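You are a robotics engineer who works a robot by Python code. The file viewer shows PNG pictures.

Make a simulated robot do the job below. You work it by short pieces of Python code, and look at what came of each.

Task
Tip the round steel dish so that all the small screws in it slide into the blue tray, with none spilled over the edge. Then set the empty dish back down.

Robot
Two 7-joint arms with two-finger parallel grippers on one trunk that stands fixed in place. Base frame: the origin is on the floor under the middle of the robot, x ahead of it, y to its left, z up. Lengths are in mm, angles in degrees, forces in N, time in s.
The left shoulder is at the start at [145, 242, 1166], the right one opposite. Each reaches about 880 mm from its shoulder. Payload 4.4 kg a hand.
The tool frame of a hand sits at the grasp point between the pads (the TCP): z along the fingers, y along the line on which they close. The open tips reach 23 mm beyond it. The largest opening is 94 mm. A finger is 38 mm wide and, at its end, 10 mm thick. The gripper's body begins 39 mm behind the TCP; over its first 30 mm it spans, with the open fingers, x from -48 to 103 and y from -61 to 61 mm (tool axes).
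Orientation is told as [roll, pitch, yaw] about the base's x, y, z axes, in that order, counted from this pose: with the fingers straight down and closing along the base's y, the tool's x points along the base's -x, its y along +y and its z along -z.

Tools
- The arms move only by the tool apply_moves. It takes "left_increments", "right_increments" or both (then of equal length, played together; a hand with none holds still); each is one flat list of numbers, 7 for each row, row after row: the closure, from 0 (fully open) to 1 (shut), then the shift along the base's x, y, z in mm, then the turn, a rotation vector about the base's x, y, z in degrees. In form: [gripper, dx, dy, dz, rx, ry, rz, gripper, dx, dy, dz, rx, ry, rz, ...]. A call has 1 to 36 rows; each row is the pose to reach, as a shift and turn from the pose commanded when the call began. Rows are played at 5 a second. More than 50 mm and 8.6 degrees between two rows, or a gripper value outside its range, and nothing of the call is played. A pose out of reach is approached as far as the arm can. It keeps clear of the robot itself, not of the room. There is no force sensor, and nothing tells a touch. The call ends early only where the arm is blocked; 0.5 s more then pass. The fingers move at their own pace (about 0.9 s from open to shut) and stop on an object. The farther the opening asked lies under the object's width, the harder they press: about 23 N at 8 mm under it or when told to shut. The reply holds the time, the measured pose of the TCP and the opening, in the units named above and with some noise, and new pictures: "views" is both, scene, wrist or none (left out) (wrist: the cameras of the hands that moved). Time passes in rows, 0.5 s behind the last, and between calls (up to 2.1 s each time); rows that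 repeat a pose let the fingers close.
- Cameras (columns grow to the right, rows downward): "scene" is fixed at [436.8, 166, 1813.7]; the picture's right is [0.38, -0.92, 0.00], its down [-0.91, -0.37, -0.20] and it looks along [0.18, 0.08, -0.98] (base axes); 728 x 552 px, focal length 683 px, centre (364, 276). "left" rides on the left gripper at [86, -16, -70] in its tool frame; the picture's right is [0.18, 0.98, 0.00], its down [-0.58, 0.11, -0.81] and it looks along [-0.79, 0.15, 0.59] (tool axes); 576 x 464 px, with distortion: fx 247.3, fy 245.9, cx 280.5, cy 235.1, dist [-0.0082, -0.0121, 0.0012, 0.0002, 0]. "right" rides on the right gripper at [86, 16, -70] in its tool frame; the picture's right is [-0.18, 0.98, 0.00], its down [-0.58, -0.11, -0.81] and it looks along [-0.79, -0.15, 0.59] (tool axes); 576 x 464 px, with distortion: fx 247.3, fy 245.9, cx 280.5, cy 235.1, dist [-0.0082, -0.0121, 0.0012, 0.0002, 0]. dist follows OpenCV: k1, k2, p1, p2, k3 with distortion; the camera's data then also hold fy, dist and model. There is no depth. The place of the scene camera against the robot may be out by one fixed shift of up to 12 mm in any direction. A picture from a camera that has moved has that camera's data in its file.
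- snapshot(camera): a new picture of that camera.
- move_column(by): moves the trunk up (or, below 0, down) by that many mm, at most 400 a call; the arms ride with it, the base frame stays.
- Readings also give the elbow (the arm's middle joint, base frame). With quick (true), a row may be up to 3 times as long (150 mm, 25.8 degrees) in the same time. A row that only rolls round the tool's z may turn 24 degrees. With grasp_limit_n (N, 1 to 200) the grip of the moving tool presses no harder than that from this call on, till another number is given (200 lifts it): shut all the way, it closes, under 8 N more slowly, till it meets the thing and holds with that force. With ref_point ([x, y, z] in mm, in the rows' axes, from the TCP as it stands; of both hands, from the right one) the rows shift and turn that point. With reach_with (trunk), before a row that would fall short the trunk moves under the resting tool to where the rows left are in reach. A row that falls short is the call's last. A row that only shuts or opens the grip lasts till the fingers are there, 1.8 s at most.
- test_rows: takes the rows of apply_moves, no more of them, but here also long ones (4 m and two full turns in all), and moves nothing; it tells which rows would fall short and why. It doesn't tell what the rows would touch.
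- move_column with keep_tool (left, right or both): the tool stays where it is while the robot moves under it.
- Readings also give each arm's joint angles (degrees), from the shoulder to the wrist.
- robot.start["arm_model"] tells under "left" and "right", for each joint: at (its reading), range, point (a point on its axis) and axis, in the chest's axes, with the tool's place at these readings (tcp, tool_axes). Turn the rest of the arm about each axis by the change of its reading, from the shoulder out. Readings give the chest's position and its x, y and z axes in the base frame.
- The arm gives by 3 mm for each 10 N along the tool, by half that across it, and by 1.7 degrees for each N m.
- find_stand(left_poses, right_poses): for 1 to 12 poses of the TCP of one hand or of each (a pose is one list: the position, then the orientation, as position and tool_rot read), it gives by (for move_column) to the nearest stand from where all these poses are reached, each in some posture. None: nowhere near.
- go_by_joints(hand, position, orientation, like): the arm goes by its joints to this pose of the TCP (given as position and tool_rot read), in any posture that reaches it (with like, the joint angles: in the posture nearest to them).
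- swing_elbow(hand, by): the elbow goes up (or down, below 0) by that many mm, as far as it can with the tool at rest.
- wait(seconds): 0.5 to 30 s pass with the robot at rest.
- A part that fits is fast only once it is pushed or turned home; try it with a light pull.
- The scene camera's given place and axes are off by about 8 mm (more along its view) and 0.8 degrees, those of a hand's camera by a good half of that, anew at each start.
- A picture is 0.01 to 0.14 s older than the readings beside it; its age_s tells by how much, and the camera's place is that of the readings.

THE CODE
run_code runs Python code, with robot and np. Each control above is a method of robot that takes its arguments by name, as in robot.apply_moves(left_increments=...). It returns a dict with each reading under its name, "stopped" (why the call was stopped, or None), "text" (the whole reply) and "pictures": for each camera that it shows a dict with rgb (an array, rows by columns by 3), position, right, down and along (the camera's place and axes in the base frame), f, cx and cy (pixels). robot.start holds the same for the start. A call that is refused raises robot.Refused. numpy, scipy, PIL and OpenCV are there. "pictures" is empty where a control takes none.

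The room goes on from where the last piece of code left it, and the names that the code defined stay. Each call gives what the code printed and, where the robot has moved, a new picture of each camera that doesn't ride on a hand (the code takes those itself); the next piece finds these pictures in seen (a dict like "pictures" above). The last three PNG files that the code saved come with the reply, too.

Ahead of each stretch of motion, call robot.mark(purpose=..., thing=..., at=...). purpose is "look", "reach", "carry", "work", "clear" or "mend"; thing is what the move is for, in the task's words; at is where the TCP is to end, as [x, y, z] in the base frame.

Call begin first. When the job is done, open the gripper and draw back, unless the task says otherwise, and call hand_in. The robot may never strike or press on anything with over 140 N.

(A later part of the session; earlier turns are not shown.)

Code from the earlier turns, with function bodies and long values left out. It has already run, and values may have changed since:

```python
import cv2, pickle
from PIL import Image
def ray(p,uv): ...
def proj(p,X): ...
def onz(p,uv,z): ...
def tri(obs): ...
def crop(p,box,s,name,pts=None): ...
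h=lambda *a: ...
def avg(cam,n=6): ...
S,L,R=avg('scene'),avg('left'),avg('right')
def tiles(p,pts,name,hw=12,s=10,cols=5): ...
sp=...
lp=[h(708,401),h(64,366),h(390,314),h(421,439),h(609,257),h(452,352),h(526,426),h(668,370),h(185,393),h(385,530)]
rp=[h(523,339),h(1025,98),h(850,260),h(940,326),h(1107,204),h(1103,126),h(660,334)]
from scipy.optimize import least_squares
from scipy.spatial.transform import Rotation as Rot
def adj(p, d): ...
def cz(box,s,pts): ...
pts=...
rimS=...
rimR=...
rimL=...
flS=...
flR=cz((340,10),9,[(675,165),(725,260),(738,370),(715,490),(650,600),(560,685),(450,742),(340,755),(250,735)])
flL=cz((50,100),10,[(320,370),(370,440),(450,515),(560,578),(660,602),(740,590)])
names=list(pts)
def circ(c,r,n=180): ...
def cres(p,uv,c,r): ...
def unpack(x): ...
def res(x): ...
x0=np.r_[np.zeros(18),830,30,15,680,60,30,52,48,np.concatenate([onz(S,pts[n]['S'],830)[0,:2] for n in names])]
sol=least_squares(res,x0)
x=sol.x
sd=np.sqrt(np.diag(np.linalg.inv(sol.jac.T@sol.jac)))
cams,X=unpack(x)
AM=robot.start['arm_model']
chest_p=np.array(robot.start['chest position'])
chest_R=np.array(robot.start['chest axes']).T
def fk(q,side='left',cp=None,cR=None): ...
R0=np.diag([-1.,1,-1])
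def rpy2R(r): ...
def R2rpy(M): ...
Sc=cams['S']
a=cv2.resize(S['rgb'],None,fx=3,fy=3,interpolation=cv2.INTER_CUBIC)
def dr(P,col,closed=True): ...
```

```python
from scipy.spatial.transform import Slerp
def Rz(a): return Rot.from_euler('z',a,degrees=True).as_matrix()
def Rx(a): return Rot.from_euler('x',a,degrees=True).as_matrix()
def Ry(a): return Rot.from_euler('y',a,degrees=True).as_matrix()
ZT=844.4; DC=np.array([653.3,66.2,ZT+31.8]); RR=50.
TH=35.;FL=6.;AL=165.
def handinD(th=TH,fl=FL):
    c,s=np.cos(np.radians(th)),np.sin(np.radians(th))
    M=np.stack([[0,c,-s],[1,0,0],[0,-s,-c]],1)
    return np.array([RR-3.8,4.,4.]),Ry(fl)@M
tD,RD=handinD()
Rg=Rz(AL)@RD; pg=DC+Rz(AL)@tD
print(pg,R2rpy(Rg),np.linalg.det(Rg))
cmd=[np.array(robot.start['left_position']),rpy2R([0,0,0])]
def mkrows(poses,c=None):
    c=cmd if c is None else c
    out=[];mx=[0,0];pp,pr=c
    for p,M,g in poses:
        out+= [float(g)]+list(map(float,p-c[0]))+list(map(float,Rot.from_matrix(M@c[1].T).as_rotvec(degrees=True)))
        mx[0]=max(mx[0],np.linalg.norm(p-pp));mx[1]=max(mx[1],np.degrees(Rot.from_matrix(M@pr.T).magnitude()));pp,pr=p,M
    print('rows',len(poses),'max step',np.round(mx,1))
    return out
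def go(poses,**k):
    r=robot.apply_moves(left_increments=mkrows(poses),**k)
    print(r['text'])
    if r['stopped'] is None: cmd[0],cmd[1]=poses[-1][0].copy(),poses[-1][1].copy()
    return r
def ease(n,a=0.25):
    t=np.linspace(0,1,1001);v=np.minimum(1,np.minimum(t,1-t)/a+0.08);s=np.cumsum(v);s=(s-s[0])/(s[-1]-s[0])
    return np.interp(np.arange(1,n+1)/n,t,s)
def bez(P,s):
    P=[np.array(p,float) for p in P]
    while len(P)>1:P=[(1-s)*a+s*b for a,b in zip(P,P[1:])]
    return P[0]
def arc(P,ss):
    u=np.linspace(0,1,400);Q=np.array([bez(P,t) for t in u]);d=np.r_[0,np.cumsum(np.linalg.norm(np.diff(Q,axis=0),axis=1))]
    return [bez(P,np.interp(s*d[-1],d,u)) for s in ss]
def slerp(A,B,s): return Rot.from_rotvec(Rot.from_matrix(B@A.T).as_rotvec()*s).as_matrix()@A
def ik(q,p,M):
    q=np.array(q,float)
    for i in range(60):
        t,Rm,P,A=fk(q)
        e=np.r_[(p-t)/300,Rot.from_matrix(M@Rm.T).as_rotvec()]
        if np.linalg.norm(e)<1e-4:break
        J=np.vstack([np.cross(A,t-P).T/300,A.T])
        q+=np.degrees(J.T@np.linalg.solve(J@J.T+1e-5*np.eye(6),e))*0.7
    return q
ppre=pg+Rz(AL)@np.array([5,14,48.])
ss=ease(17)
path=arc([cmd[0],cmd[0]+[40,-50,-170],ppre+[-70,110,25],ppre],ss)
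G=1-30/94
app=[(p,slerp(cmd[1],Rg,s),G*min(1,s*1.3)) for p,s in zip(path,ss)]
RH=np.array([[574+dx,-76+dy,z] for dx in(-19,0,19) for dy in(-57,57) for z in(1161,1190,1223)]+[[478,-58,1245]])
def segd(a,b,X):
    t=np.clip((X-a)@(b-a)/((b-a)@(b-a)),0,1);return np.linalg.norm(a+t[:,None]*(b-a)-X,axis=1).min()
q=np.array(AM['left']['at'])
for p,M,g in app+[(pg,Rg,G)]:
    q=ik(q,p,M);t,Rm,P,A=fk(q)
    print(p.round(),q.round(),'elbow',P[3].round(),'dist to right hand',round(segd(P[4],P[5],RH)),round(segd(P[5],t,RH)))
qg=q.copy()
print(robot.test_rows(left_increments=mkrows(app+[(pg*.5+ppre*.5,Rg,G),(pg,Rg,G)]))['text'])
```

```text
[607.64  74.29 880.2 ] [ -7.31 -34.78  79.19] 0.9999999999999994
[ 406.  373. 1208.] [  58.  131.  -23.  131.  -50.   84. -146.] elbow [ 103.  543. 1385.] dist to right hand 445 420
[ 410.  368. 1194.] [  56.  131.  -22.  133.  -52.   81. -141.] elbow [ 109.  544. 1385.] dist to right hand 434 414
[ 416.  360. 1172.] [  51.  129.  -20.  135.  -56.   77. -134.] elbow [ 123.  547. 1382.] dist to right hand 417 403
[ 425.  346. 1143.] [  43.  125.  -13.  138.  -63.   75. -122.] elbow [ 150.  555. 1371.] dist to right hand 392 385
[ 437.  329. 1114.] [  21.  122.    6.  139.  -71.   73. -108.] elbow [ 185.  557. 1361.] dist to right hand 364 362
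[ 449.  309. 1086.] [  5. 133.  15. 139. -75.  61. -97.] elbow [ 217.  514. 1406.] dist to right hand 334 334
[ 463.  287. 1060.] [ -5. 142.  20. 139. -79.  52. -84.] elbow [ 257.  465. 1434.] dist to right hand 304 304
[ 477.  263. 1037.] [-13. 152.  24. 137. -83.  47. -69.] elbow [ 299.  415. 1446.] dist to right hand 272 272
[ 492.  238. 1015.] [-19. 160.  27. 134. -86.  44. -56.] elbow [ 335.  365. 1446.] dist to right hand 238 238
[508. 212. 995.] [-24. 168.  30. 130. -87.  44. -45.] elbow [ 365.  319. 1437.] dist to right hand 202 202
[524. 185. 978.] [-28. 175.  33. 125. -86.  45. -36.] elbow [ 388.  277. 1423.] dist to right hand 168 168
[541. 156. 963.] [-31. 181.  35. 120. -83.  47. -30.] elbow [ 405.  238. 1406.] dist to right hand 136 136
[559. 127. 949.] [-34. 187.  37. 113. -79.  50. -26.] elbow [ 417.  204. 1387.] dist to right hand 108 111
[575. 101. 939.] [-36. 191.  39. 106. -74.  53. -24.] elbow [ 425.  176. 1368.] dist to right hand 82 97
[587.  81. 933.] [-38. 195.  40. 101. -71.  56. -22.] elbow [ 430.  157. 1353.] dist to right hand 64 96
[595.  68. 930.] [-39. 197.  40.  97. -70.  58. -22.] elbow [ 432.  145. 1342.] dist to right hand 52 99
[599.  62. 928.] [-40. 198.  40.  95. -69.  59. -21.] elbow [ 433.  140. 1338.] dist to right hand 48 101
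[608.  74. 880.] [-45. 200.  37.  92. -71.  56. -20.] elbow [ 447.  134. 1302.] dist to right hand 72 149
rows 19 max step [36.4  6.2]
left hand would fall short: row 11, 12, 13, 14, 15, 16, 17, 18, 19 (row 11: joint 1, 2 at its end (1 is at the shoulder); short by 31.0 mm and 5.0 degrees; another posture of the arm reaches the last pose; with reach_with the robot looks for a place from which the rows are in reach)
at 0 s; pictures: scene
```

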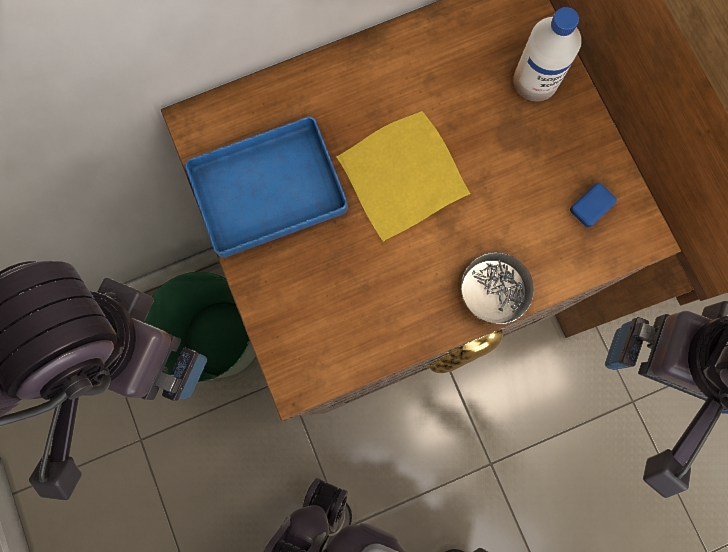

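```python
rng=np.array(AM['left']['range'])
def ik2(q0,p,M,ez=None,w=1e-3):
    def f(q):
        t,Rm,P,A=fk(q)
        r=[(p-t),Rot.from_matrix(M@Rm.T).as_rotvec()*300,(q-q0)*w]
        if ez is not None:r.append([(P[3][2]-ez)*0.1])
        return np.concatenate(r)
    q0=np.clip(np.array(q0,float),rng[:,0]+1,rng[:,1]-1)
    s=least_squares(f,q0,bounds=(rng[:,0],rng[:,1]),max_nfev=80)
    return s.x,np.linalg.norm(s.fun[:6])
TC=np.array([670.5,421.6,ZT]); 
def dishpose(lip,pdir,T):
    # lip: position of the pouring lip; pdir: pour heading; T: tilt
    Rd=Rz(pdir+90)@Rx(T)
    return lip-Rd@np.array([0,-RR,0]),Rd
def handof(c,Rd): return c+Rd@tD,Rd@RD
pd_=130
lip=TC+np.array([14,-15,40])
for nm,(p,M) in dict(pre=(ppre,Rg),grasp=(pg,Rg),t0=handof(*dishpose(lip+[0,0,40],pd_,0)),t60=handof(*dishpose(lip,pd_,60)),t120=handof(*dishpose(lip,pd_,120))).items():
    print(nm,p,R2rpy(M))
    for ez in [900,950,1000,1050,1100,1150,1200,1250,1300]:
        q,e=ik2([70,45,-60,90,60,80,-60] if 0 else [80,50,-60,90,-70,80,-20],p,M,ez);t,Rm,P,A=fk(q)
        print('  ',q.round(),round(e,1),P[3].round(),P[5].round(),round(segd(P[4],P[5],RH)))
```

```text
pre [599.19  62.06 928.2 ] [ -7.31 -34.78  79.19]
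   [  90.   35.  -77.  103. -119.  115.  -19.] 2.8 [ 512.  317. 1102.] [ 562.  -23. 1059.] 102
   [  90.   35.  -78.  103. -119.  115.  -19.] 2.1 [ 512.  317. 1103.] [ 562.  -23. 1059.] 101
   [  91.   35.  -78.  103. -119.  115.  -19.] 1.4 [ 512.  317. 1104.] [ 562.  -24. 1059.] 101
   [  91.   35.  -78.  103. -119.  115.  -19.] 0.8 [ 512.  317. 1105.] [ 562.  -24. 1060.] 100
   [  91.   35.  -78.  103. -118.  115.  -19.] 0.1 [ 513.  316. 1106.] [ 562.  -24. 1060.] 100
   [  98.   36.  -87.  103. -112.  108.  -15.] 0.0 [ 520.  308. 1150.] [ 562.  -24. 1060.] 97
   [ 107.   36.  -98.  103. -104.   99.  -12.] 0.0 [ 524.  291. 1200.] [ 562.  -24. 1060.] 90
   [ 116.   34. -109.  103.  -97.   89.  -10.] 0.0 [ 521.  263. 1250.] [ 562.  -24. 1060.] 81
   [ 126.   29. -121.  102.  -89.   77.  -10.] 0.0 [ 510.  221. 1300.] [ 562.  -24. 1060.] 67
grasp [607.64  74.29 880.2 ] [ -7.31 -34.78  79.19]
   [  82.   34.  -74.   99. -129.  115.  -24.] 2.3 [ 495.  325. 1050.] [ 571.  -11. 1011.] 150
   [  82.   34.  -74.   99. -129.  115.  -24.] 1.5 [ 496.  325. 1051.] [ 570.  -11. 1011.] 150
   [  82.   34.  -74.   99. -128.  115.  -24.] 0.8 [ 496.  325. 1052.] [ 570.  -12. 1012.] 149
   [  83.   34.  -75.   99. -128.  115.  -24.] 0.1 [ 497.  325. 1053.] [ 570.  -12. 1012.] 149
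   [  91.   35.  -85.  100. -120.  108.  -19.] 0.0 [ 511.  319. 1100.] [ 570.  -12. 1012.] 146
   [  99.   35.  -96.  100. -112.   99.  -14.] 0.0 [ 521.  303. 1150.] [ 570.  -12. 1012.] 140
   [ 108.   33. -107.   99. -104.   90.  -11.] 0.0 [ 526.  276. 1200.] [ 570.  -12. 1012.] 129
   [ 118.   29. -119.   99.  -96.   78.   -9.] 0.0 [ 522.  236. 1250.] [ 570.  -12. 1012.] 112
   [ 129.   21. -134.   99.  -85.   63.   -9.] 0.0 [ 504.  170. 1300.] [ 570.  -12. 1012.] 82
t0 [683.82 335.54 928.4 ] [ -7.31 -34.78 134.19]
   [  81.   57.  -68.   80. -109.  115.   -9.] 2.6 [ 453.  454. 1113.] [ 733.  256. 1059.] 325
   [  82.   57.  -68.   80. -108.  115.   -9.] 2.0 [ 453.  454. 1114.] [ 733.  256. 1059.] 325
   [  82.   57.  -68.   80. -108.  115.   -9.] 1.4 [ 453.  454. 1114.] [ 733.  256. 1059.] 325
   [  82.   57.  -68.   80. -108.  115.   -9.] 0.8 [ 453.  454. 1115.] [ 733.  256. 1060.] 324
   [  82.   57.  -68.   80. -108.  115.   -9.] 0.2 [ 454.  454. 1116.] [ 733.  255. 1060.] 324
   [  89.   58.  -80.   80. -100.  109.   -7.] 0.0 [ 460.  451. 1150.] [ 733.  255. 1060.] 324
   [100.  58. -99.  80. -90.  99.  -7.] 0.0 [ 471.  435. 1200.] [ 733.  255. 1060.] 324
   [ 112.   55. -120.   80.  -78.   88.   -8.] 0.0 [ 482.  402. 1250.] [ 733.  255. 1060.] 324
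   [ 124.   45. -145.   79.  -60.   73.  -13.] 0.0 [ 495.  336. 1300.] [ 733.  255. 1060.] 312
t60 [664.24 358.87 933.17] [ -3.31  25.1  133.8 ]
   [  39.   38.    8.  102. -130.  102.  -28.] 0.0 [316. 446. 900.] [ 610.  402. 1080.] 429
   [  39.   51.   -3.  102. -118.   90.  -21.] 0.0 [305. 505. 950.] [ 610.  402. 1080.] 429
   [  40.   61.  -13.  102. -111.   81.  -16.] 0.0 [ 302.  540. 1000.] [ 610.  402. 1080.] 429
   [  44.   69.  -24.  102. -104.   71.  -13.] 0.0 [ 304.  562. 1050.] [ 610.  402. 1080.] 429
   [ 51.  77. -37. 103. -98.  62. -11.] 0.0 [ 309.  573. 1100.] [ 610.  402. 1080.] 429
   [ 63.  82. -55. 103. -93.  53. -10.] 0.0 [ 318.  575. 1150.] [ 610.  402. 1080.] 429
   [ 80.  86. -79. 103. -87.  44. -10.] 0.0 [ 330.  568. 1200.] [ 610.  402. 1080.] 429
   [ 102.   85. -107.  103.  -80.   35.  -12.] 0.0 [ 347.  550. 1250.] [ 610.  402. 1080.] 429
   [ 121.   80. -134.  103.  -67.   24.  -18.] 0.0 [ 369.  519. 1300.] [ 610.  402. 1080.] 429
t120 [629.53 400.24 929.17] [ 30.31  84.06 165.38]
   [ 15.  46.  10.  99. -63.  44. -66.] 0.0 [171. 512. 900.] [516. 514. 944.] 577
   [ 14.  57.   1.  99. -46.  35. -76.] 0.0 [171. 553. 950.] [516. 514. 944.] 577
   [ 15.  66.  -9.  99. -24.  29. -92.] 0.0 [ 180.  580. 1000.] [516. 514. 944.] 577
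   [  18.   75.  -20.   99.    2.   27. -113.] 0.0 [ 196.  597. 1050.] [516. 514. 944.] 577
   [  27.   83.  -37.   99.   28.   30. -133.] 0.0 [ 219.  605. 1100.] [516. 514. 944.] 577
   [  45.   90.  -63.  100.   48.   36. -149.] 0.0 [ 251.  602. 1150.] [516. 514. 944.] 577
   [  78.   91. -105.  100.   63.   46. -159.] 0.0 [ 293.  586. 1200.] [516. 514. 944.] 577
   [ 108.   82. -147.   99.   78.   61. -165.] 0.0 [ 355.  545. 1250.] [516. 514. 944.] 570
   [ 108.   82. -147.   99.   78.   61. -165.] 0.3 [ 355.  545. 1250.] [515. 514. 944.] 570
at 0 s; pictures: none, as the robot has not moved
```

```python
q0=np.array(AM['left']['at'])
ppre=pg+Rz(AL)@np.array([8,12,50.])
qp,e=ik2([100,35,-96,100,-112,99,-14],ppre,Rg,1175);print(qp,e)
for s in np.linspace(0,1,15):
    q=q0+(qp-q0)*s;t,Rm,P,A=fk(q)
    cam=t+Rm@np.array([97,-18,-78])
    print(round(s,2),t.round(),P[5].round(),P[3].round(),cam.round(),round(segd(P[4],P[5],RH)),round(segd(P[5],t,RH)),round(segd(cam,cam+1,RH)))
for nm,ctrl in dict(a=[cmd[0],cmd[0]+[140,0,-100],ppre+[0,160,30],ppre],b=[cmd[0],cmd[0]+[100,20,-200],ppre+[-10,200,10],ppre]).items():
    ss=ease(17);path=arc(ctrl,ss)
    app=[(p,slerp(cmd[1],Rg,s),G*min(1,s*1.3)) for p,s in zip(path,ss)]
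    r=robot.test_rows(left_increments=mkrows(app+[(pg*.5+ppre*.5,Rg,G),(pg,Rg,G)]));print(nm,r)
```

```text
[ 102.52   36.74  -91.93  103.57 -108.01  103.78  -13.48] 2.0979785430760304e-06
0.0 [ 405.  375. 1215.] [ 405.  375. 1377.] [ 102.  543. 1385.] [ 308.  357. 1293.] 449 421 451
0.07 [ 426.  384. 1195.] [ 427.  391. 1356.] [ 127.  565. 1355.] [ 333.  356. 1275.] 449 424 439
0.14 [ 447.  387. 1171.] [ 452.  398. 1333.] [ 157.  581. 1325.] [ 361.  349. 1255.] 444 420 417
0.21 [ 470.  384. 1146.] [ 478.  397. 1307.] [ 191.  591. 1296.] [ 392.  336. 1232.] 432 412 391
0.29 [ 492.  373. 1119.] [ 505.  387. 1280.] [ 226.  594. 1269.] [ 423.  317. 1208.] 413 399 361
0.36 [ 514.  357. 1093.] [ 531.  368. 1254.] [ 264.  590. 1245.] [ 455.  291. 1182.] 389 381 326
0.43 [ 534.  334. 1067.] [ 555.  341. 1227.] [ 302.  579. 1223.] [ 484.  260. 1155.] 360 357 288
0.5 [ 551.  307. 1042.] [ 575.  306. 1203.] [ 340.  561. 1205.] [ 510.  223. 1127.] 325 325 249
0.57 [ 566.  276. 1019.] [ 591.  265. 1179.] [ 377.  538. 1191.] [ 532.  183. 1097.] 284 284 213
0.64 [578. 242. 999.] [ 601.  219. 1158.] [ 412.  509. 1180.] [ 550.  141. 1068.] 238 238 185
0.71 [587. 206. 980.] [ 605.  170. 1137.] [ 443.  475. 1173.] [ 563.   97. 1038.] 191 191 169
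0.79 [593. 170. 964.] [ 602.  120. 1118.] [ 470.  437. 1170.] [ 572.   55. 1010.] 146 146 168
0.86 [596. 134. 950.] [ 593.   71. 1099.] [ 493.  395. 1169.] [578.  14. 984.] 109 109 180
0.93 [597.  99. 939.] [ 579.   23. 1081.] [ 510.  351. 1171.] [580. -24. 960.] 91 91 200
1.0 [597.  65. 930.] [ 559.  -21. 1062.] [ 522.  305. 1175.] [581. -60. 940.] 93 99 223
rows 19 max step [37.7  6.2]
a {'stopped': None, 'text': 'left hand would fall short: row 11, 12, 13, 14, 15, 16, 17, 18, 19 (row 11: joint 1, 2 at its end (1 is at the shoulder); short by 25.0 mm and 4.0 degrees; another posture of the arm reaches the last pose; with reach_with the robot looks for a place from which the rows are in reach)', 'left hand would fall short': 'row 11, 12, 13, 14, 15, 16, 17, 18, 19 (row 11: joint 1, 2 at its end (1 is at the shoulder); short by 25.0 mm and 4.0 degrees; another posture of the arm reaches the last pose; with reach_with the robot looks for a place from which the rows are in reach)', 'pictures': {}}
rows 19 max step [39.6  6.2]
b {'stopped': None, 'text': 'every row is in reach', 'every row is in reach': '', 'pictures': {}}
at 0 s; pictures: scene
```

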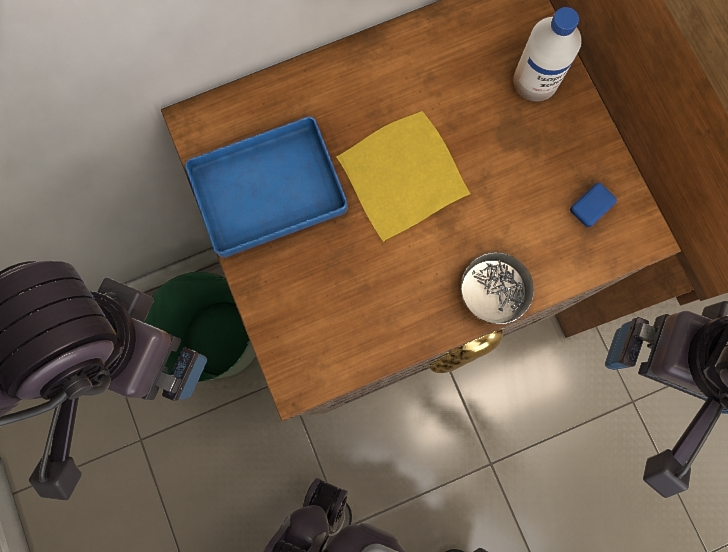

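```python
robot.mark(purpose="reach",thing="round steel dish",at=[float(v) for v in pg])
r=robot.go_by_joints(hand='left',position=[float(v) for v in ppre],orientation=[float(v) for v in R2rpy(Rg)],like=[float(v) for v in qp])
print(r['text'])
cmd[0],cmd[1]=ppre.copy(),Rg.copy()
L1=avg('left');S1=avg('scene');R1=avg('right')
Image.fromarray(L1['rgb']).resize((1152,928),Image.LANCZOS).save('a.png')
Image.fromarray(R1['rgb']).resize((1152,928),Image.LANCZOS).save('b.png')
```

```text
time_s: 5.5
left_position: [596.2, 64.8, 930.4]
left_tool_rot: [-7.3, -34.8, 79.2]
left_width: 94.2
left_joint angles: [102.6, 36.8, -91.9, 103.5, -108.0, 103.6, -13.6]
left_elbow: [521.5, 308.5, 1175.4]
right_position: [573.6, -75.7, 1184.4]
right_tool_rot: [0.0, -0.1, 0.0]
right_width: 94.1
right_joint angles: [104.4, 52.5, -54.3, 106.8, -76.9, 107.3, -99.6]
right_elbow: [488.9, -393.9, 1238.7]
trunk travel left (down, up): [-175.0, 213.0]
chest position: [105.6, -0.3, 1166.6]
chest axes: [[0.9573, -0.0001, -0.289], [0.0, 1.0, -0.0001], [0.289, 0.0001, 0.9573]]
at 6 s; pictures: scene, a.png, b.png
```

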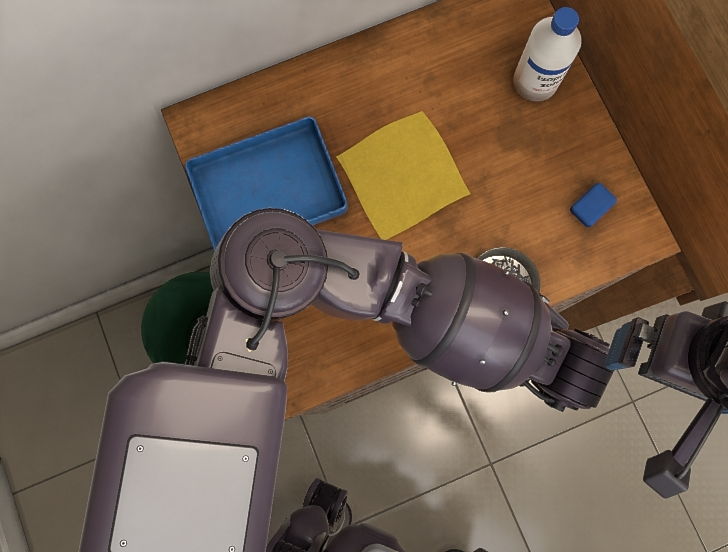

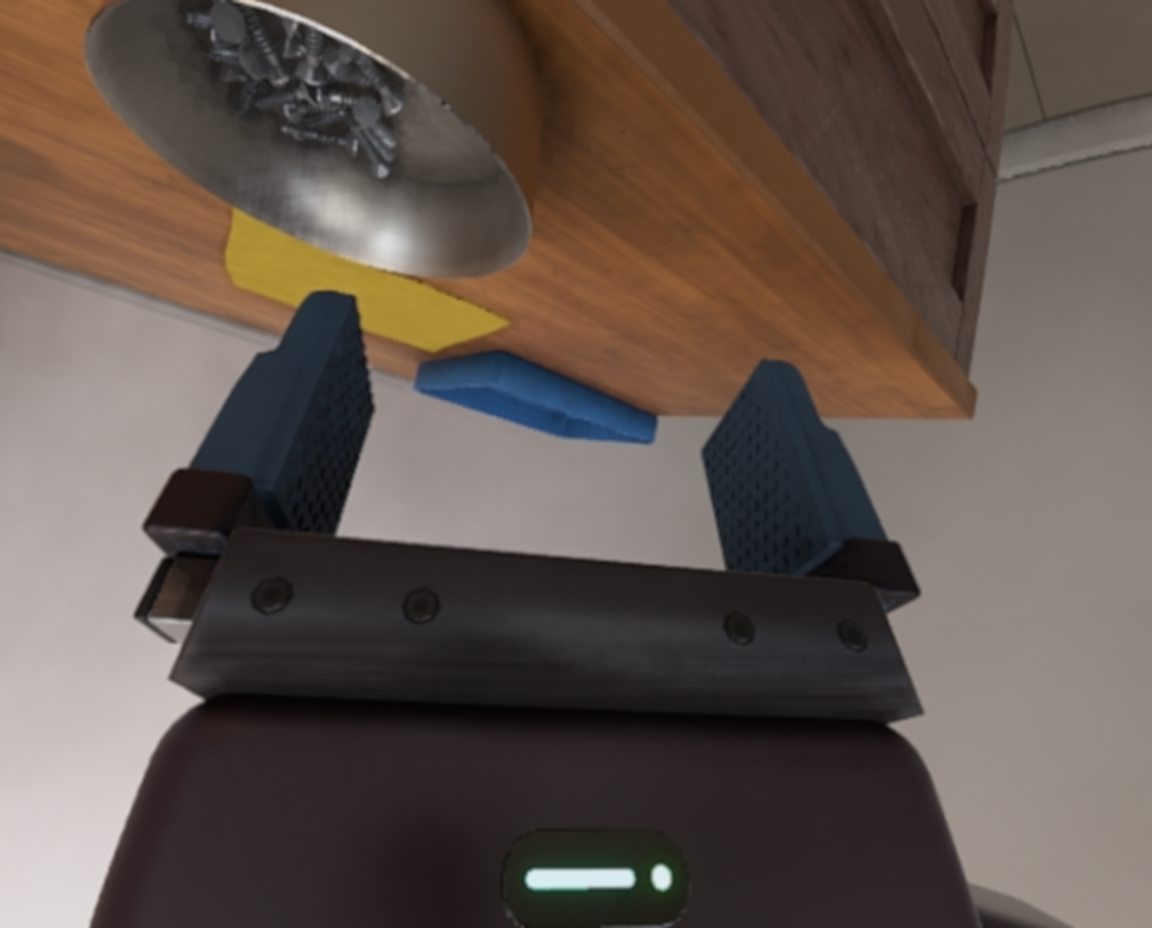

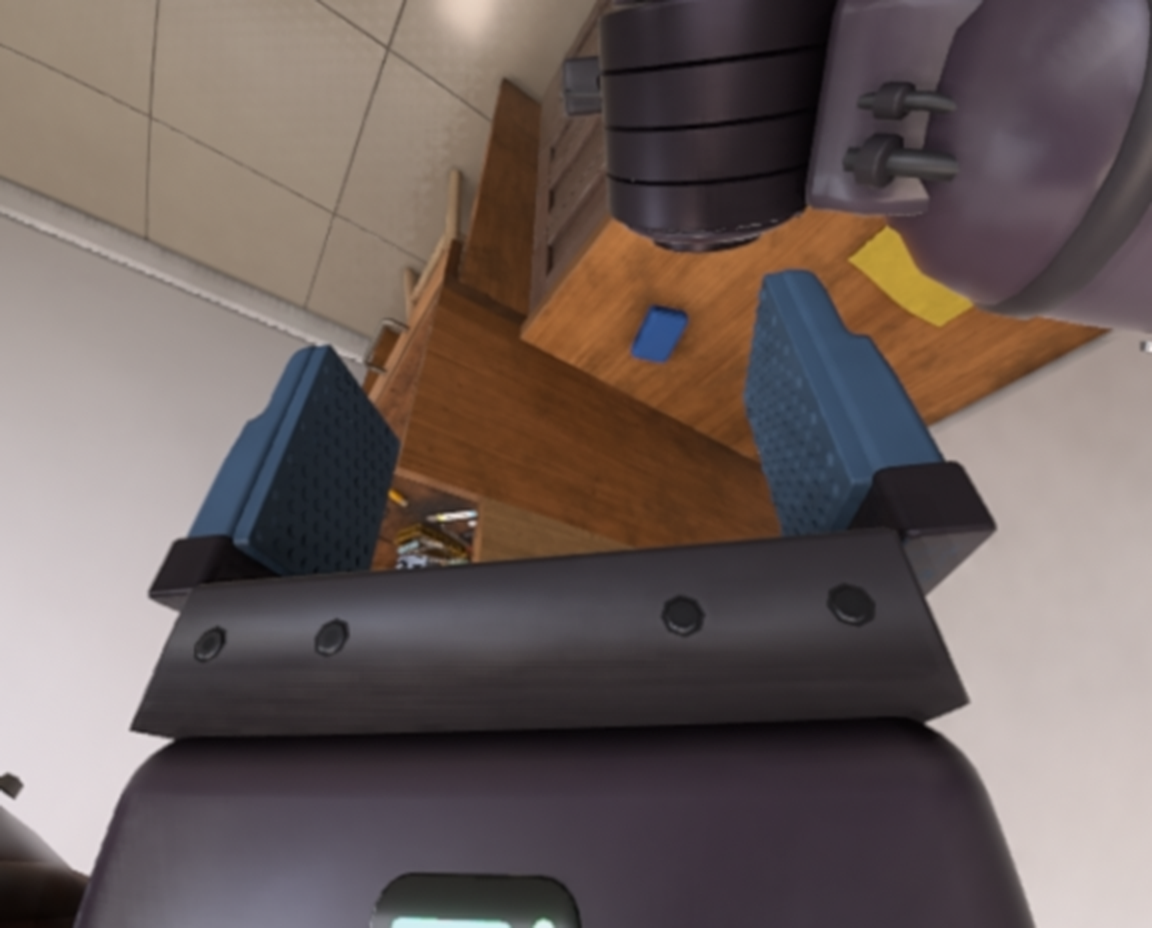

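```python
L1c=adj(L1,x[6:12])
pp=np.vstack([proj(L1c,circ(DC,RR,60)),proj(L1c,circ(DC-[0,0,31.8],46,60)),proj(L1c,[X[n] for n in ['a','c','d','tFL','tFR','tBR','tBL']]),proj(L1c,[[376,272,ZT]])])
crop(L1,(30,0,290,150),5,'a.png');crop(L1,(30,0,290,150),5,'b.png',pp)
crop(L1,(190,130,500,240),4,'c.png',pp)
```

```text
at 6 s; pictures: a.png, b.png, c.png
```

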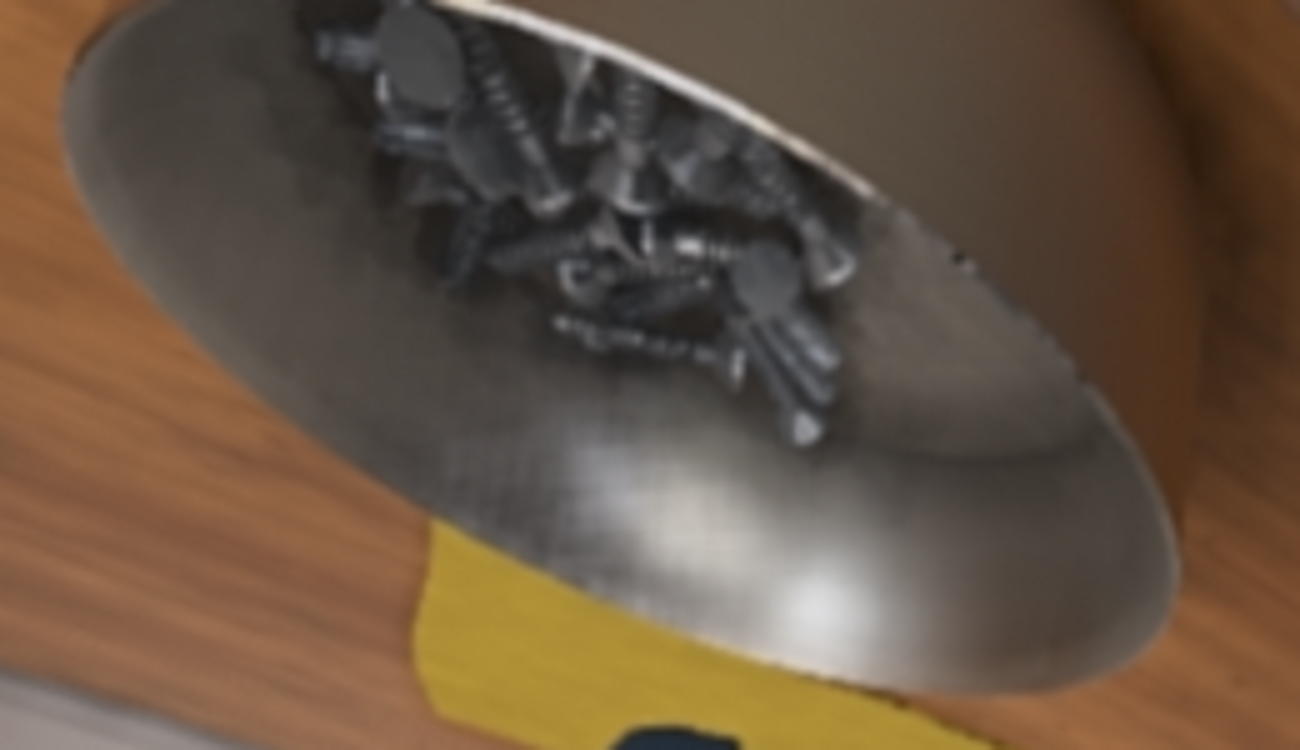

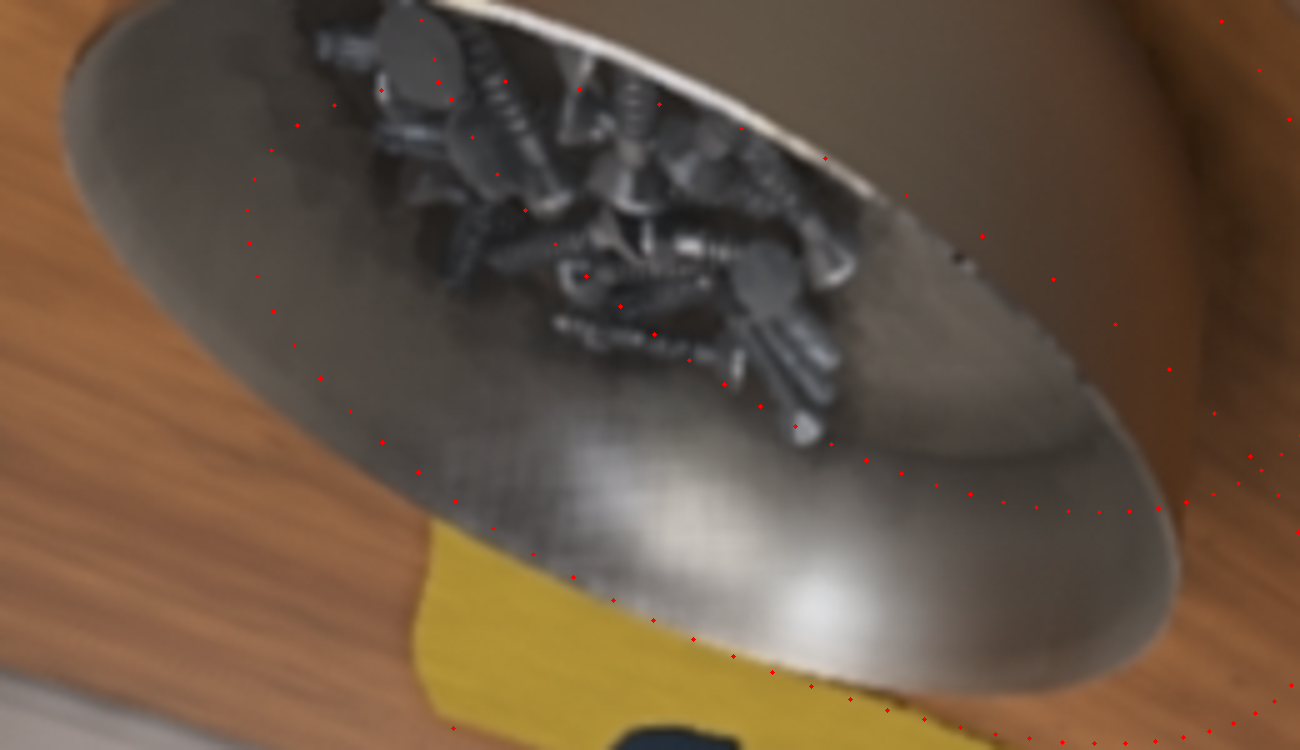

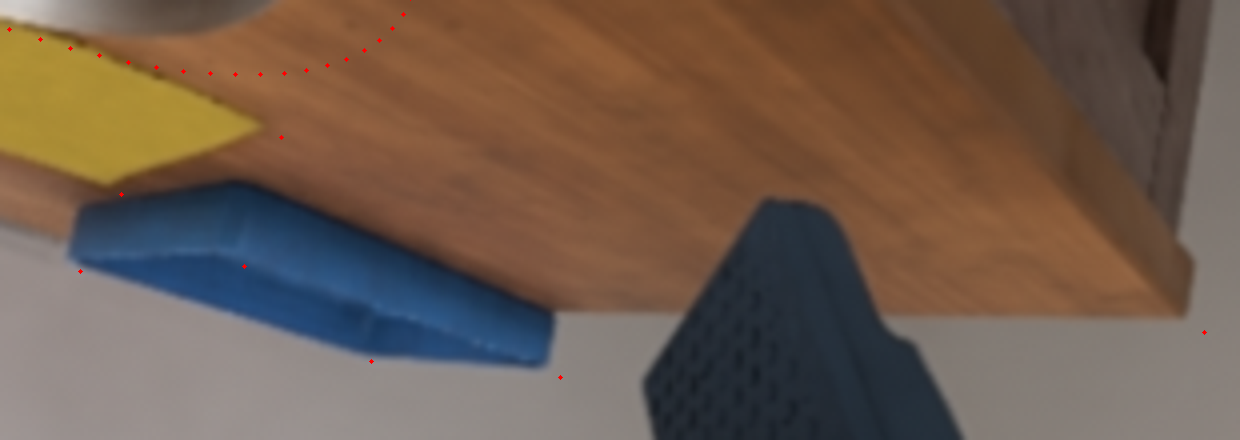

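```python
bx=(30,0);b2=(190,130)
rimL1=cz(bx,5,[(130,12),(80,58),(60,120),(80,195),(140,285),(220,365),(320,445),(432,518),(560,585),(700,642),(850,682),(1000,695),(1100,678),(1160,632),(1181,570),(1162,492),(1110,408),(1040,328),(960,253),(870,185),(750,110),(600,40),(500,3)])
flL1=cz(bx,5,[(880,447),(940,459),(1000,460),(1060,452),(1095,440)])
baseL1=cz(bx,5,[(1130,30),(1175,120),(1200,220)])
pts['a']['M']=tuple(cz(b2,4,[(266,127)])[0]);pts['d']['M']=tuple(cz(b2,4,[(107,186)])[0])
pts['c']['M']=tuple(cz(bx,5,[(436,714)])[0])
pts['tFL']['M']=tuple(cz(b2,4,[(544,365)])[0]);pts['tFR']['M']=tuple(cz(b2,4,[(226,252)])[0]);pts['tBR']['M']=tuple(cz(b2,4,[(71,258)])[0]);pts['tBL']['M']=tuple(cz(b2,4,[(368,352)])[0])
pts['FL']=dict(S=(282.2,420.4),M=tuple(cz(b2,4,[(1186,317)])[0]))
names=list(pts)
def unpack(x):
    cams=dict(S=adj(S,x[0:6]),L=adj(L,x[6:12]),R=adj(R,x[12:18]),M=adj(L1,x[6:12]))
    zt,ht,he,cx,cy,hr,rr,rf=x[18:26]
    X={}
    for i,n in enumerate(names):
        z=zt+(ht if n[0]=='t' else he if n=='er' else 1 if len(n)==1 else 0)
        X[n]=np.array([x[26+2*i],x[27+2*i],z])
    return cams,X
def res(x):
    cams,X=unpack(x); zt,ht,he,cx,cy,hr,rr,rf=x[18:26]
    r=[x[0:3]/[7,7,9],x[3:6]/0.5,x[6:9]/3,x[9:12]/0.35,x[12:15]/3,x[15:18]/0.35]
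    for n in names:
        for c,uv in pts[n].items(): r.append((proj(cams[c],X[n])[0]-uv)/(1.2 if n[0] in 'te' else 0.6))
    for c,a,b in [('S',rimS,flS),('R',rimR,flR),('L',rimL,flL),('M',rimL1,flL1)]:
        r.append(cres(cams[c],a,np.array([cx,cy,zt+hr]),rr)/0.8)
        r.append(cres(cams[c],b,np.array([cx,cy,zt+1.5]),rf)/0.8)
    return np.concatenate(r)
x1=np.r_[x,376,272]
sol=least_squares(res,x1); x2=sol.x
sd=np.sqrt(np.diag(np.linalg.inv(sol.jac.T@sol.jac)))
print(sol.cost,len(sol.fun));print(x2[:18].reshape(3,6));print(sd[:18].reshape(3,6));print(x2[18:26],sd[18:26])
cams,X=unpack(x2)
for n in names: print(n,X[n],[ (c,proj(cams[c],X[n])[0]-uv) for c,uv in pts[n].items()])
zt,ht,he,cx,cy,hr,rr,rf=x2[18:26]
M=cams['M']
pp=np.vstack([proj(M,circ([cx,cy,zt+hr],rr,60)),proj(M,circ([cx,cy,zt+1.5],rf,60))])
crop(L1,(30,0,290,150),5,'b.png',pp)
tp=np.array(r['left_position']);tR=rpy2R(r['left_tool_rot'])
fin=np.array([tp+tR@np.array([a,b,c]) for b in(-47.1,47.1) for a,c in [(19,23),(-19,23),(19,10),(19,0),(19,-10),(-19,10),(-19,0),(-19,-10)]])
print(proj(M,fin)*2,proj(L1,fin)*2)
crop(L1,(110,130,440,300),4,'a.png',proj(M,fin));crop(L1,(110,130,440,300),4,'c.png',proj(L1,fin))
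```

```text
86.53752518602151 187
[[-8.62 -8.76  8.45 -0.95 -0.01  0.05]
 [12.42  3.08  1.88  0.43 -1.12 -0.41]
 [-0.9   6.63  4.36 -0.35  0.47 -0.32]]
[[4.41 4.76 3.67 0.27 0.24 0.17]
 [1.73 2.22 1.68 0.11 0.14 0.09]
 [2.02 2.25 1.91 0.23 0.18 0.17]]
[842.01  28.46  14.27 657.82  66.71  32.68  50.25  45.19] [2.58 1.18 3.88 1.13 1.38 0.42 0.3  0.35]
BL [727.78 625.91 842.01] [('S', array([0.25, 0.03])), ('L', array([0.42, 0.05]))]
FR [ 815.89 -164.26  842.01] [('S', array([0.33, 0.68])), ('L', array([1.21, 0.88])), ('R', array([-0.41, -0.39]))]
a [662.68 241.01 843.01] [('S', array([-1.39,  1.11])), ('L', array([-0.28, -0.74])), ('R', array([ 0.71, -1.04])), ('M', array([-2.77, -1.51]))]
b [780.87 148.34 843.01] [('S', array([0.2 , 0.24])), ('R', array([0.36, 0.31]))]
c [873.79 262.6  843.01] [('S', array([-0.64,  0.53])), ('L', array([ 0.59, -0.05])), ('R', array([ 0.27, -0.43])), ('M', array([-1.11, -0.18]))]
d [757.76 354.7  843.01] [('S', array([-0.5,  0.5])), ('R', array([-0.05,  0.23])), ('M', array([-0.49, -0.23]))]
tFL [556.06 446.55 870.46] [('S', array([-0.4 , -0.82])), ('L', array([-0.87, -0.25])), ('M', array([0.67, 0.63]))]
tFR [685.44 308.4  870.46] [('S', array([-0.62,  0.25])), ('L', array([-0.05, -0.97])), ('M', array([-0.96, -0.5 ]))]
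tBR [790.59 403.91 870.46] [('S', array([-0.31,  0.48])), ('L', array([ 0.13, -0.01])), ('M', array([-0.88,  0.51]))]
tBL [660.96 544.27 870.46] [('S', array([ 0.17, -0.23])), ('L', array([ 0.36, -1.4 ])), ('M', array([-0.98,  0.6 ]))]
er [828.2  -22.49 856.28] [('S', array([-0.3 ,  0.42])), ('L', array([0.41, 0.9 ])), ('R', array([-0.62,  0.03]))]
FL [378.46 274.16 842.01] [('S', array([-0.12, -1.22])), ('M', array([0.84, 0.39]))]
[[315.42 275.78]
 [345.91 401.16]
 [294.2  313.19]
 [275.42 346.47]
 [254.03 384.55]
 [331.73 437.6 ]
 [319.6  468.87]
 [306.24 503.43]
 [737.52 341.82]
 [679.03 443.6 ]
 [749.4  380.02]
 [759.75 413.42]
 [771.38 451.05]
 [684.96 479.33]
 [689.99 509.7 ]
 [695.49 542.96]] [[364.31 288.98]
 [382.44 410.53]
 [348.46 327.76]
 [334.46 362.16]
 [318.53 401.45]
 [371.55 447.66]
 [362.25 479.47]
 [352.02 514.58]
 [775.48 352.59]
 [708.89 449.87]
 [790.62 391.02]
 [803.75 424.48]
 [818.43 462.  ]
 [717.08 485.51]
 [724.   515.72]
 [731.55 548.71]]
at 6 s; pictures: b.png, a.png, c.png
```

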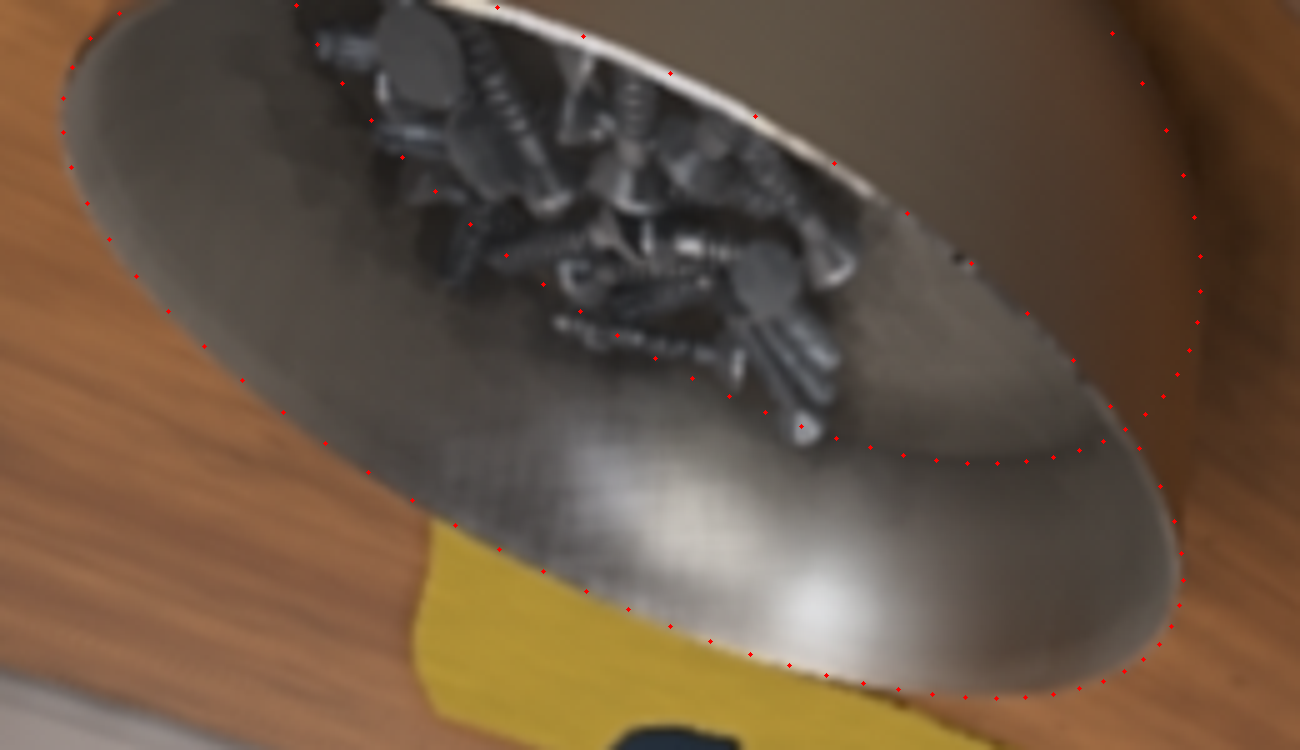

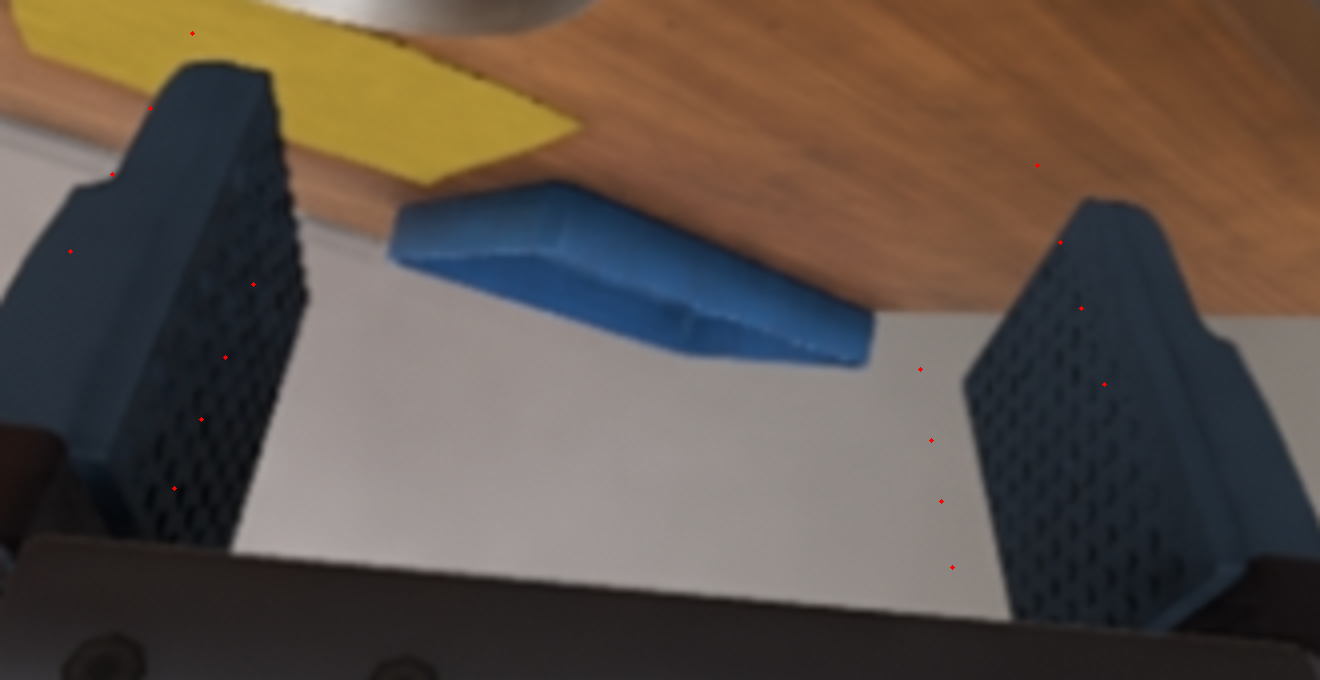

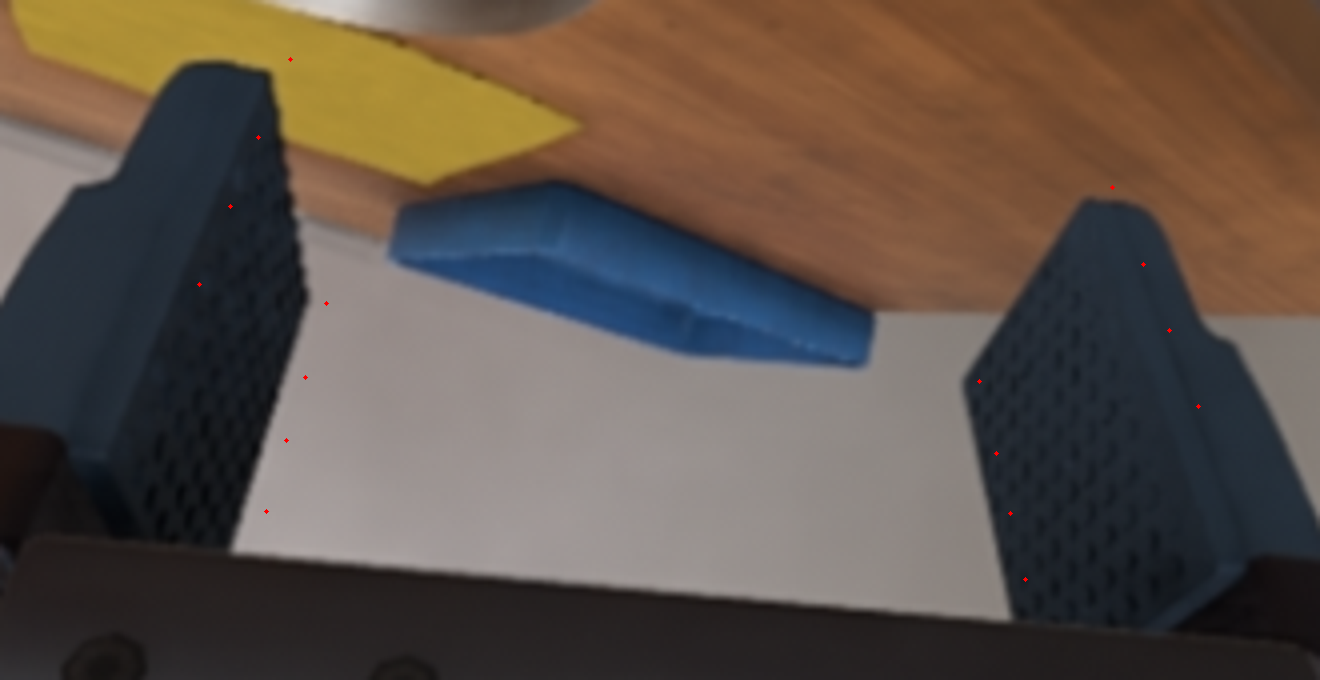

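```python
box=(440,225,570,345)
A_=np.array(Image.fromarray(S['rgb']).crop(box).resize((650,600),Image.BICUBIC));B_=np.array(Image.fromarray(S1['rgb']).crop(box).resize((650,600),Image.BICUBIC))
Image.fromarray(np.hstack([A_,B_])).save('a.png')
Image.fromarray(np.clip(np.abs(S['rgb'].astype(int)-S1['rgb'])*3,0,255).astype(np.uint8)).save('b.png')
print({k:v for k,v in L1.items() if k!='rgb'})
```

```text
{'position': array([583.8, -46.3, 939.5]), 'right': array([-0.97,  0.1 , -0.21]), 'down': array([-0.2 ,  0.07,  0.98]), 'along': array([ 0.12,  0.99, -0.05]), 'f': 247.3, 'cx': 280.5, 'cy': 235.1, 'fy': 245.9, 'dist': array([-0.01, -0.01,  0.  ,  0.  ,  0.  ]), 'model': 'radial', 'age_s': 0.047}
at 6 s; pictures: a.png, b.png
```

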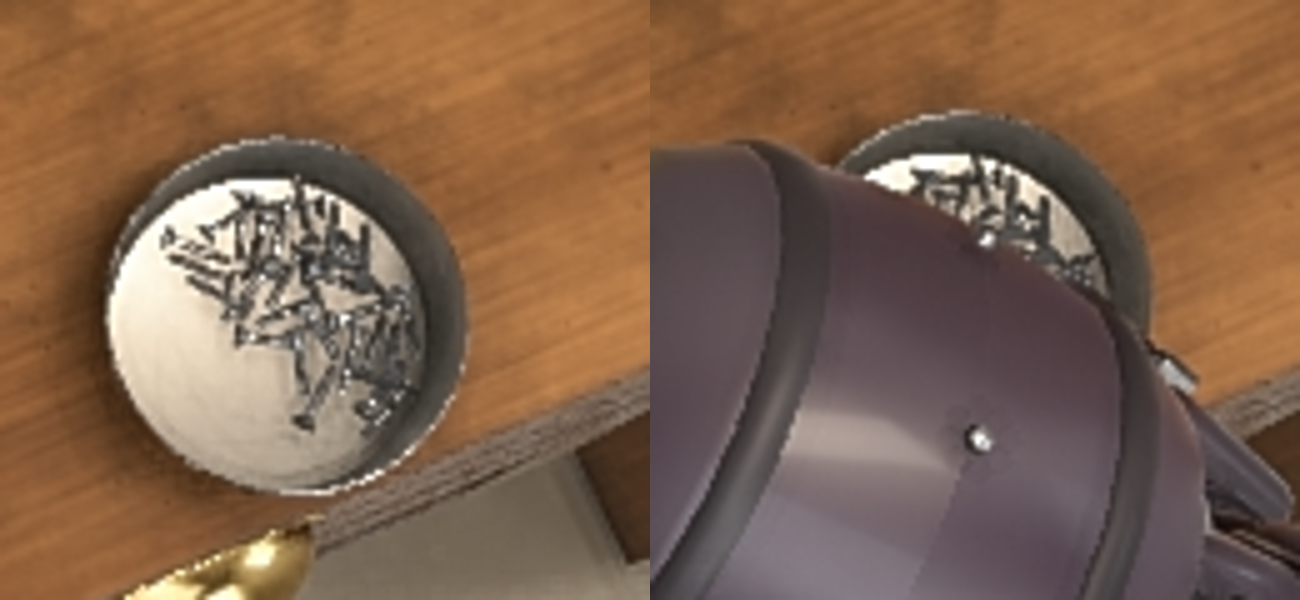

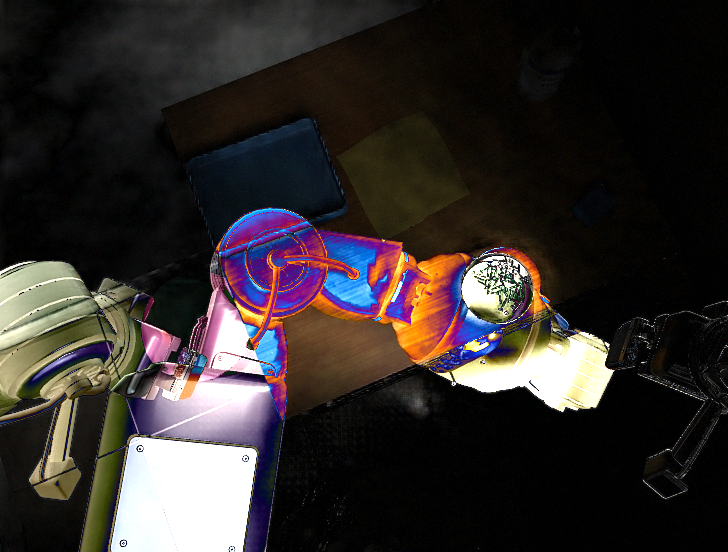

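```python
finL=cz((110,130),4,[(270,73),(309,298),(1088,199),(964,383)])
finR=np.array([h(329,346),h(401,441),h(765,276),h(744,398)])
rimS1=cz((440,225),5,[(850-650,150),(890-650,124),(960-650,111),(1030-650,120),(1090-650,155),(1130-650,210),(1150-650,270)])
tpR=np.array(robot.start['right_position']);tRR=rpy2R(robot.start['right_tool_rot'])
tpL=np.array(robot.start['left_position']);tRL=rpy2R(robot.start['left_tool_rot'])
def res(x):
    cams,X=unpack(x); zt,ht,he,cx,cy,hr,rr,rf=x[18:26]
    cx2,cy2,fw,fz,fy=x[-5:]
    r=[x[0:3]/[7,7,9],x[3:6]/0.5,x[6:9]/3,x[9:12]/0.35,x[12:15]/3,x[15:18]/0.35,[(fw-18.5)/.7,(fz-22.5)/.7,(fy-47.1)/.3]]
    for n in names:
        for c,uv in pts[n].items(): r.append((proj(cams[c],X[n])[0]-uv)/(1.2 if n[0] in 'te' else 0.6))
    for c,a,b,xy in [('S',rimS,flS,(cx,cy)),('R',rimR,flR,(cx,cy)),('L',rimL,flL,(cx,cy)),('M',rimL1,flL1,(cx2,cy2))]:
        r.append(cres(cams[c],a,np.array([*xy,zt+hr]),rr)/0.8)
        r.append(cres(cams[c],b,np.array([*xy,zt+1.5]),rf)/0.8)
    r.append(cres(cams['S'],rimS1,np.array([cx2,cy2,zt+hr]),rr)/0.8)
    F=np.array([[fw,-fy,fz],[-fw,-fy,fz],[fw,fy,fz],[-fw,fy,fz]])
    r.append((proj(cams['L'],tpL+F@tRL.T)-finL).ravel()/1.2)
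    r.append((proj(cams['M'],tp+F@tR.T)-finL).ravel()/1.2)
    r.append((proj(cams['R'],tpR+F@tRR.T)-finR).ravel()/1.5)
    return np.concatenate(r)
sol=least_squares(res,np.r_[x1,663,60,18.5,22.5,47.1]); x3=sol.x
sd=np.sqrt(np.diag(np.linalg.inv(sol.jac.T@sol.jac)))
print(sol.cost,len(sol.fun));print(x3[:18].reshape(3,6));print(sd[:18].reshape(3,6));print(x3[18:26],sd[18:26]);print(x3[-5:],sd[-5:]);print(sol.fun[-24:].reshape(3,8))
cams,X=unpack(x3)
for n in names: print(n,X[n],[ (c,proj(cams[c],X[n])[0]-uv) for c,uv in pts[n].items()])
zt,ht,he,cx,cy,hr,rr,rf=x3[18:26];cx2,cy2=x3[-5:-3]
M=cams['M']
pp=np.vstack([proj(M,circ([cx2,cy2,zt+hr],rr,60)),proj(M,circ([cx2,cy2,zt+1.5],rf,60))])
crop(L1,(30,0,290,150),5,'b.png',pp)
```

```text
32.81677536579583 221
[[-2.93  0.46 13.37 -0.41 -0.43  0.46]
 [ 2.41  0.5  -1.32  0.18 -0.21 -0.02]
 [ 3.28  0.5   4.67 -0.41  0.01  0.2 ]]
[[4.07 4.66 2.36 0.27 0.23 0.14]
 [0.33 0.61 0.75 0.08 0.09 0.08]
 [0.5  0.72 0.97 0.15 0.14 0.12]]
[841.15  28.18  11.56 655.23  69.03  32.91  49.94  45.46] [0.65 1.17 3.94 0.57 0.69 0.41 0.19 0.31]
[665.47  63.48  18.01  22.45  47.24] [0.44 0.74 0.24 0.64 0.25]
[[-1.22 -0.07 -0.99  0.58 -0.69 -0.07 -0.18 -0.35]
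 [ 1.25  0.21  1.01  0.67  0.41 -0.32  1.   -0.56]
 [ 0.75 -0.36 -0.03  0.54 -0.49 -0.35  0.13  0.37]]
BL [730.24 627.89 841.15] [('S', array([-0.12,  0.14])), ('L', array([-0.15,  0.33]))]
FR [ 811.4  -160.07  841.15] [('S', array([-0.21,  0.16])), ('L', array([-0.68,  0.61])), ('R', array([0.39, 0.2 ]))]
a [664.21 241.36 842.15] [('S', array([-0.33,  0.01])), ('L', array([0.28, 0.29])), ('R', array([-0.36,  0.01])), ('M', array([ 0.28, -0.51]))]
b [779.16 149.13 842.15] [('S', array([0.25, 0.27])), ('R', array([0.44, 0.34]))]
c [874.38 261.66 842.15] [('S', array([0.24, 0.03])), ('L', array([-0.12,  0.13])), ('R', array([0.05, 0.13])), ('M', array([0.11, 0.41]))]
d [759.19 354.63 842.15] [('S', array([ 0.15, -0.02])), ('R', array([-0.01,  0.4 ])), ('M', array([0.49, 0.12]))]
tFL [556.78 446.81 869.33] [('S', array([ 0.1, -0.3])), ('L', array([-0.06,  0.65])), ('M', array([1.08, 0.07]))]
tFR [687.11 308.   869.33] [('S', array([ 0.53, -0.62])), ('L', array([ 0.27, -0.18])), ('M', array([ 0.8 , -0.37]))]
tBR [791.9  403.86 869.33] [('S', array([-0.02,  0.19])), ('L', array([0.03, 0.12])), ('M', array([-0.3 ,  0.61]))]
tBL [662.31 545.32 869.33] [('S', array([0.05, 0.13])), ('L', array([ 0.4 , -1.08])), ('M', array([-1.25,  0.18]))]
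er [826.12 -20.92 852.71] [('S', array([-0.56, -0.01])), ('L', array([-0.12,  0.35])), ('R', array([-0.66,  0.12]))]
FL [377.9  275.79 841.15] [('S', array([0.09, 0.01])), ('M', array([-0.03,  0.32]))]
at 6 s; pictures: b.png
```

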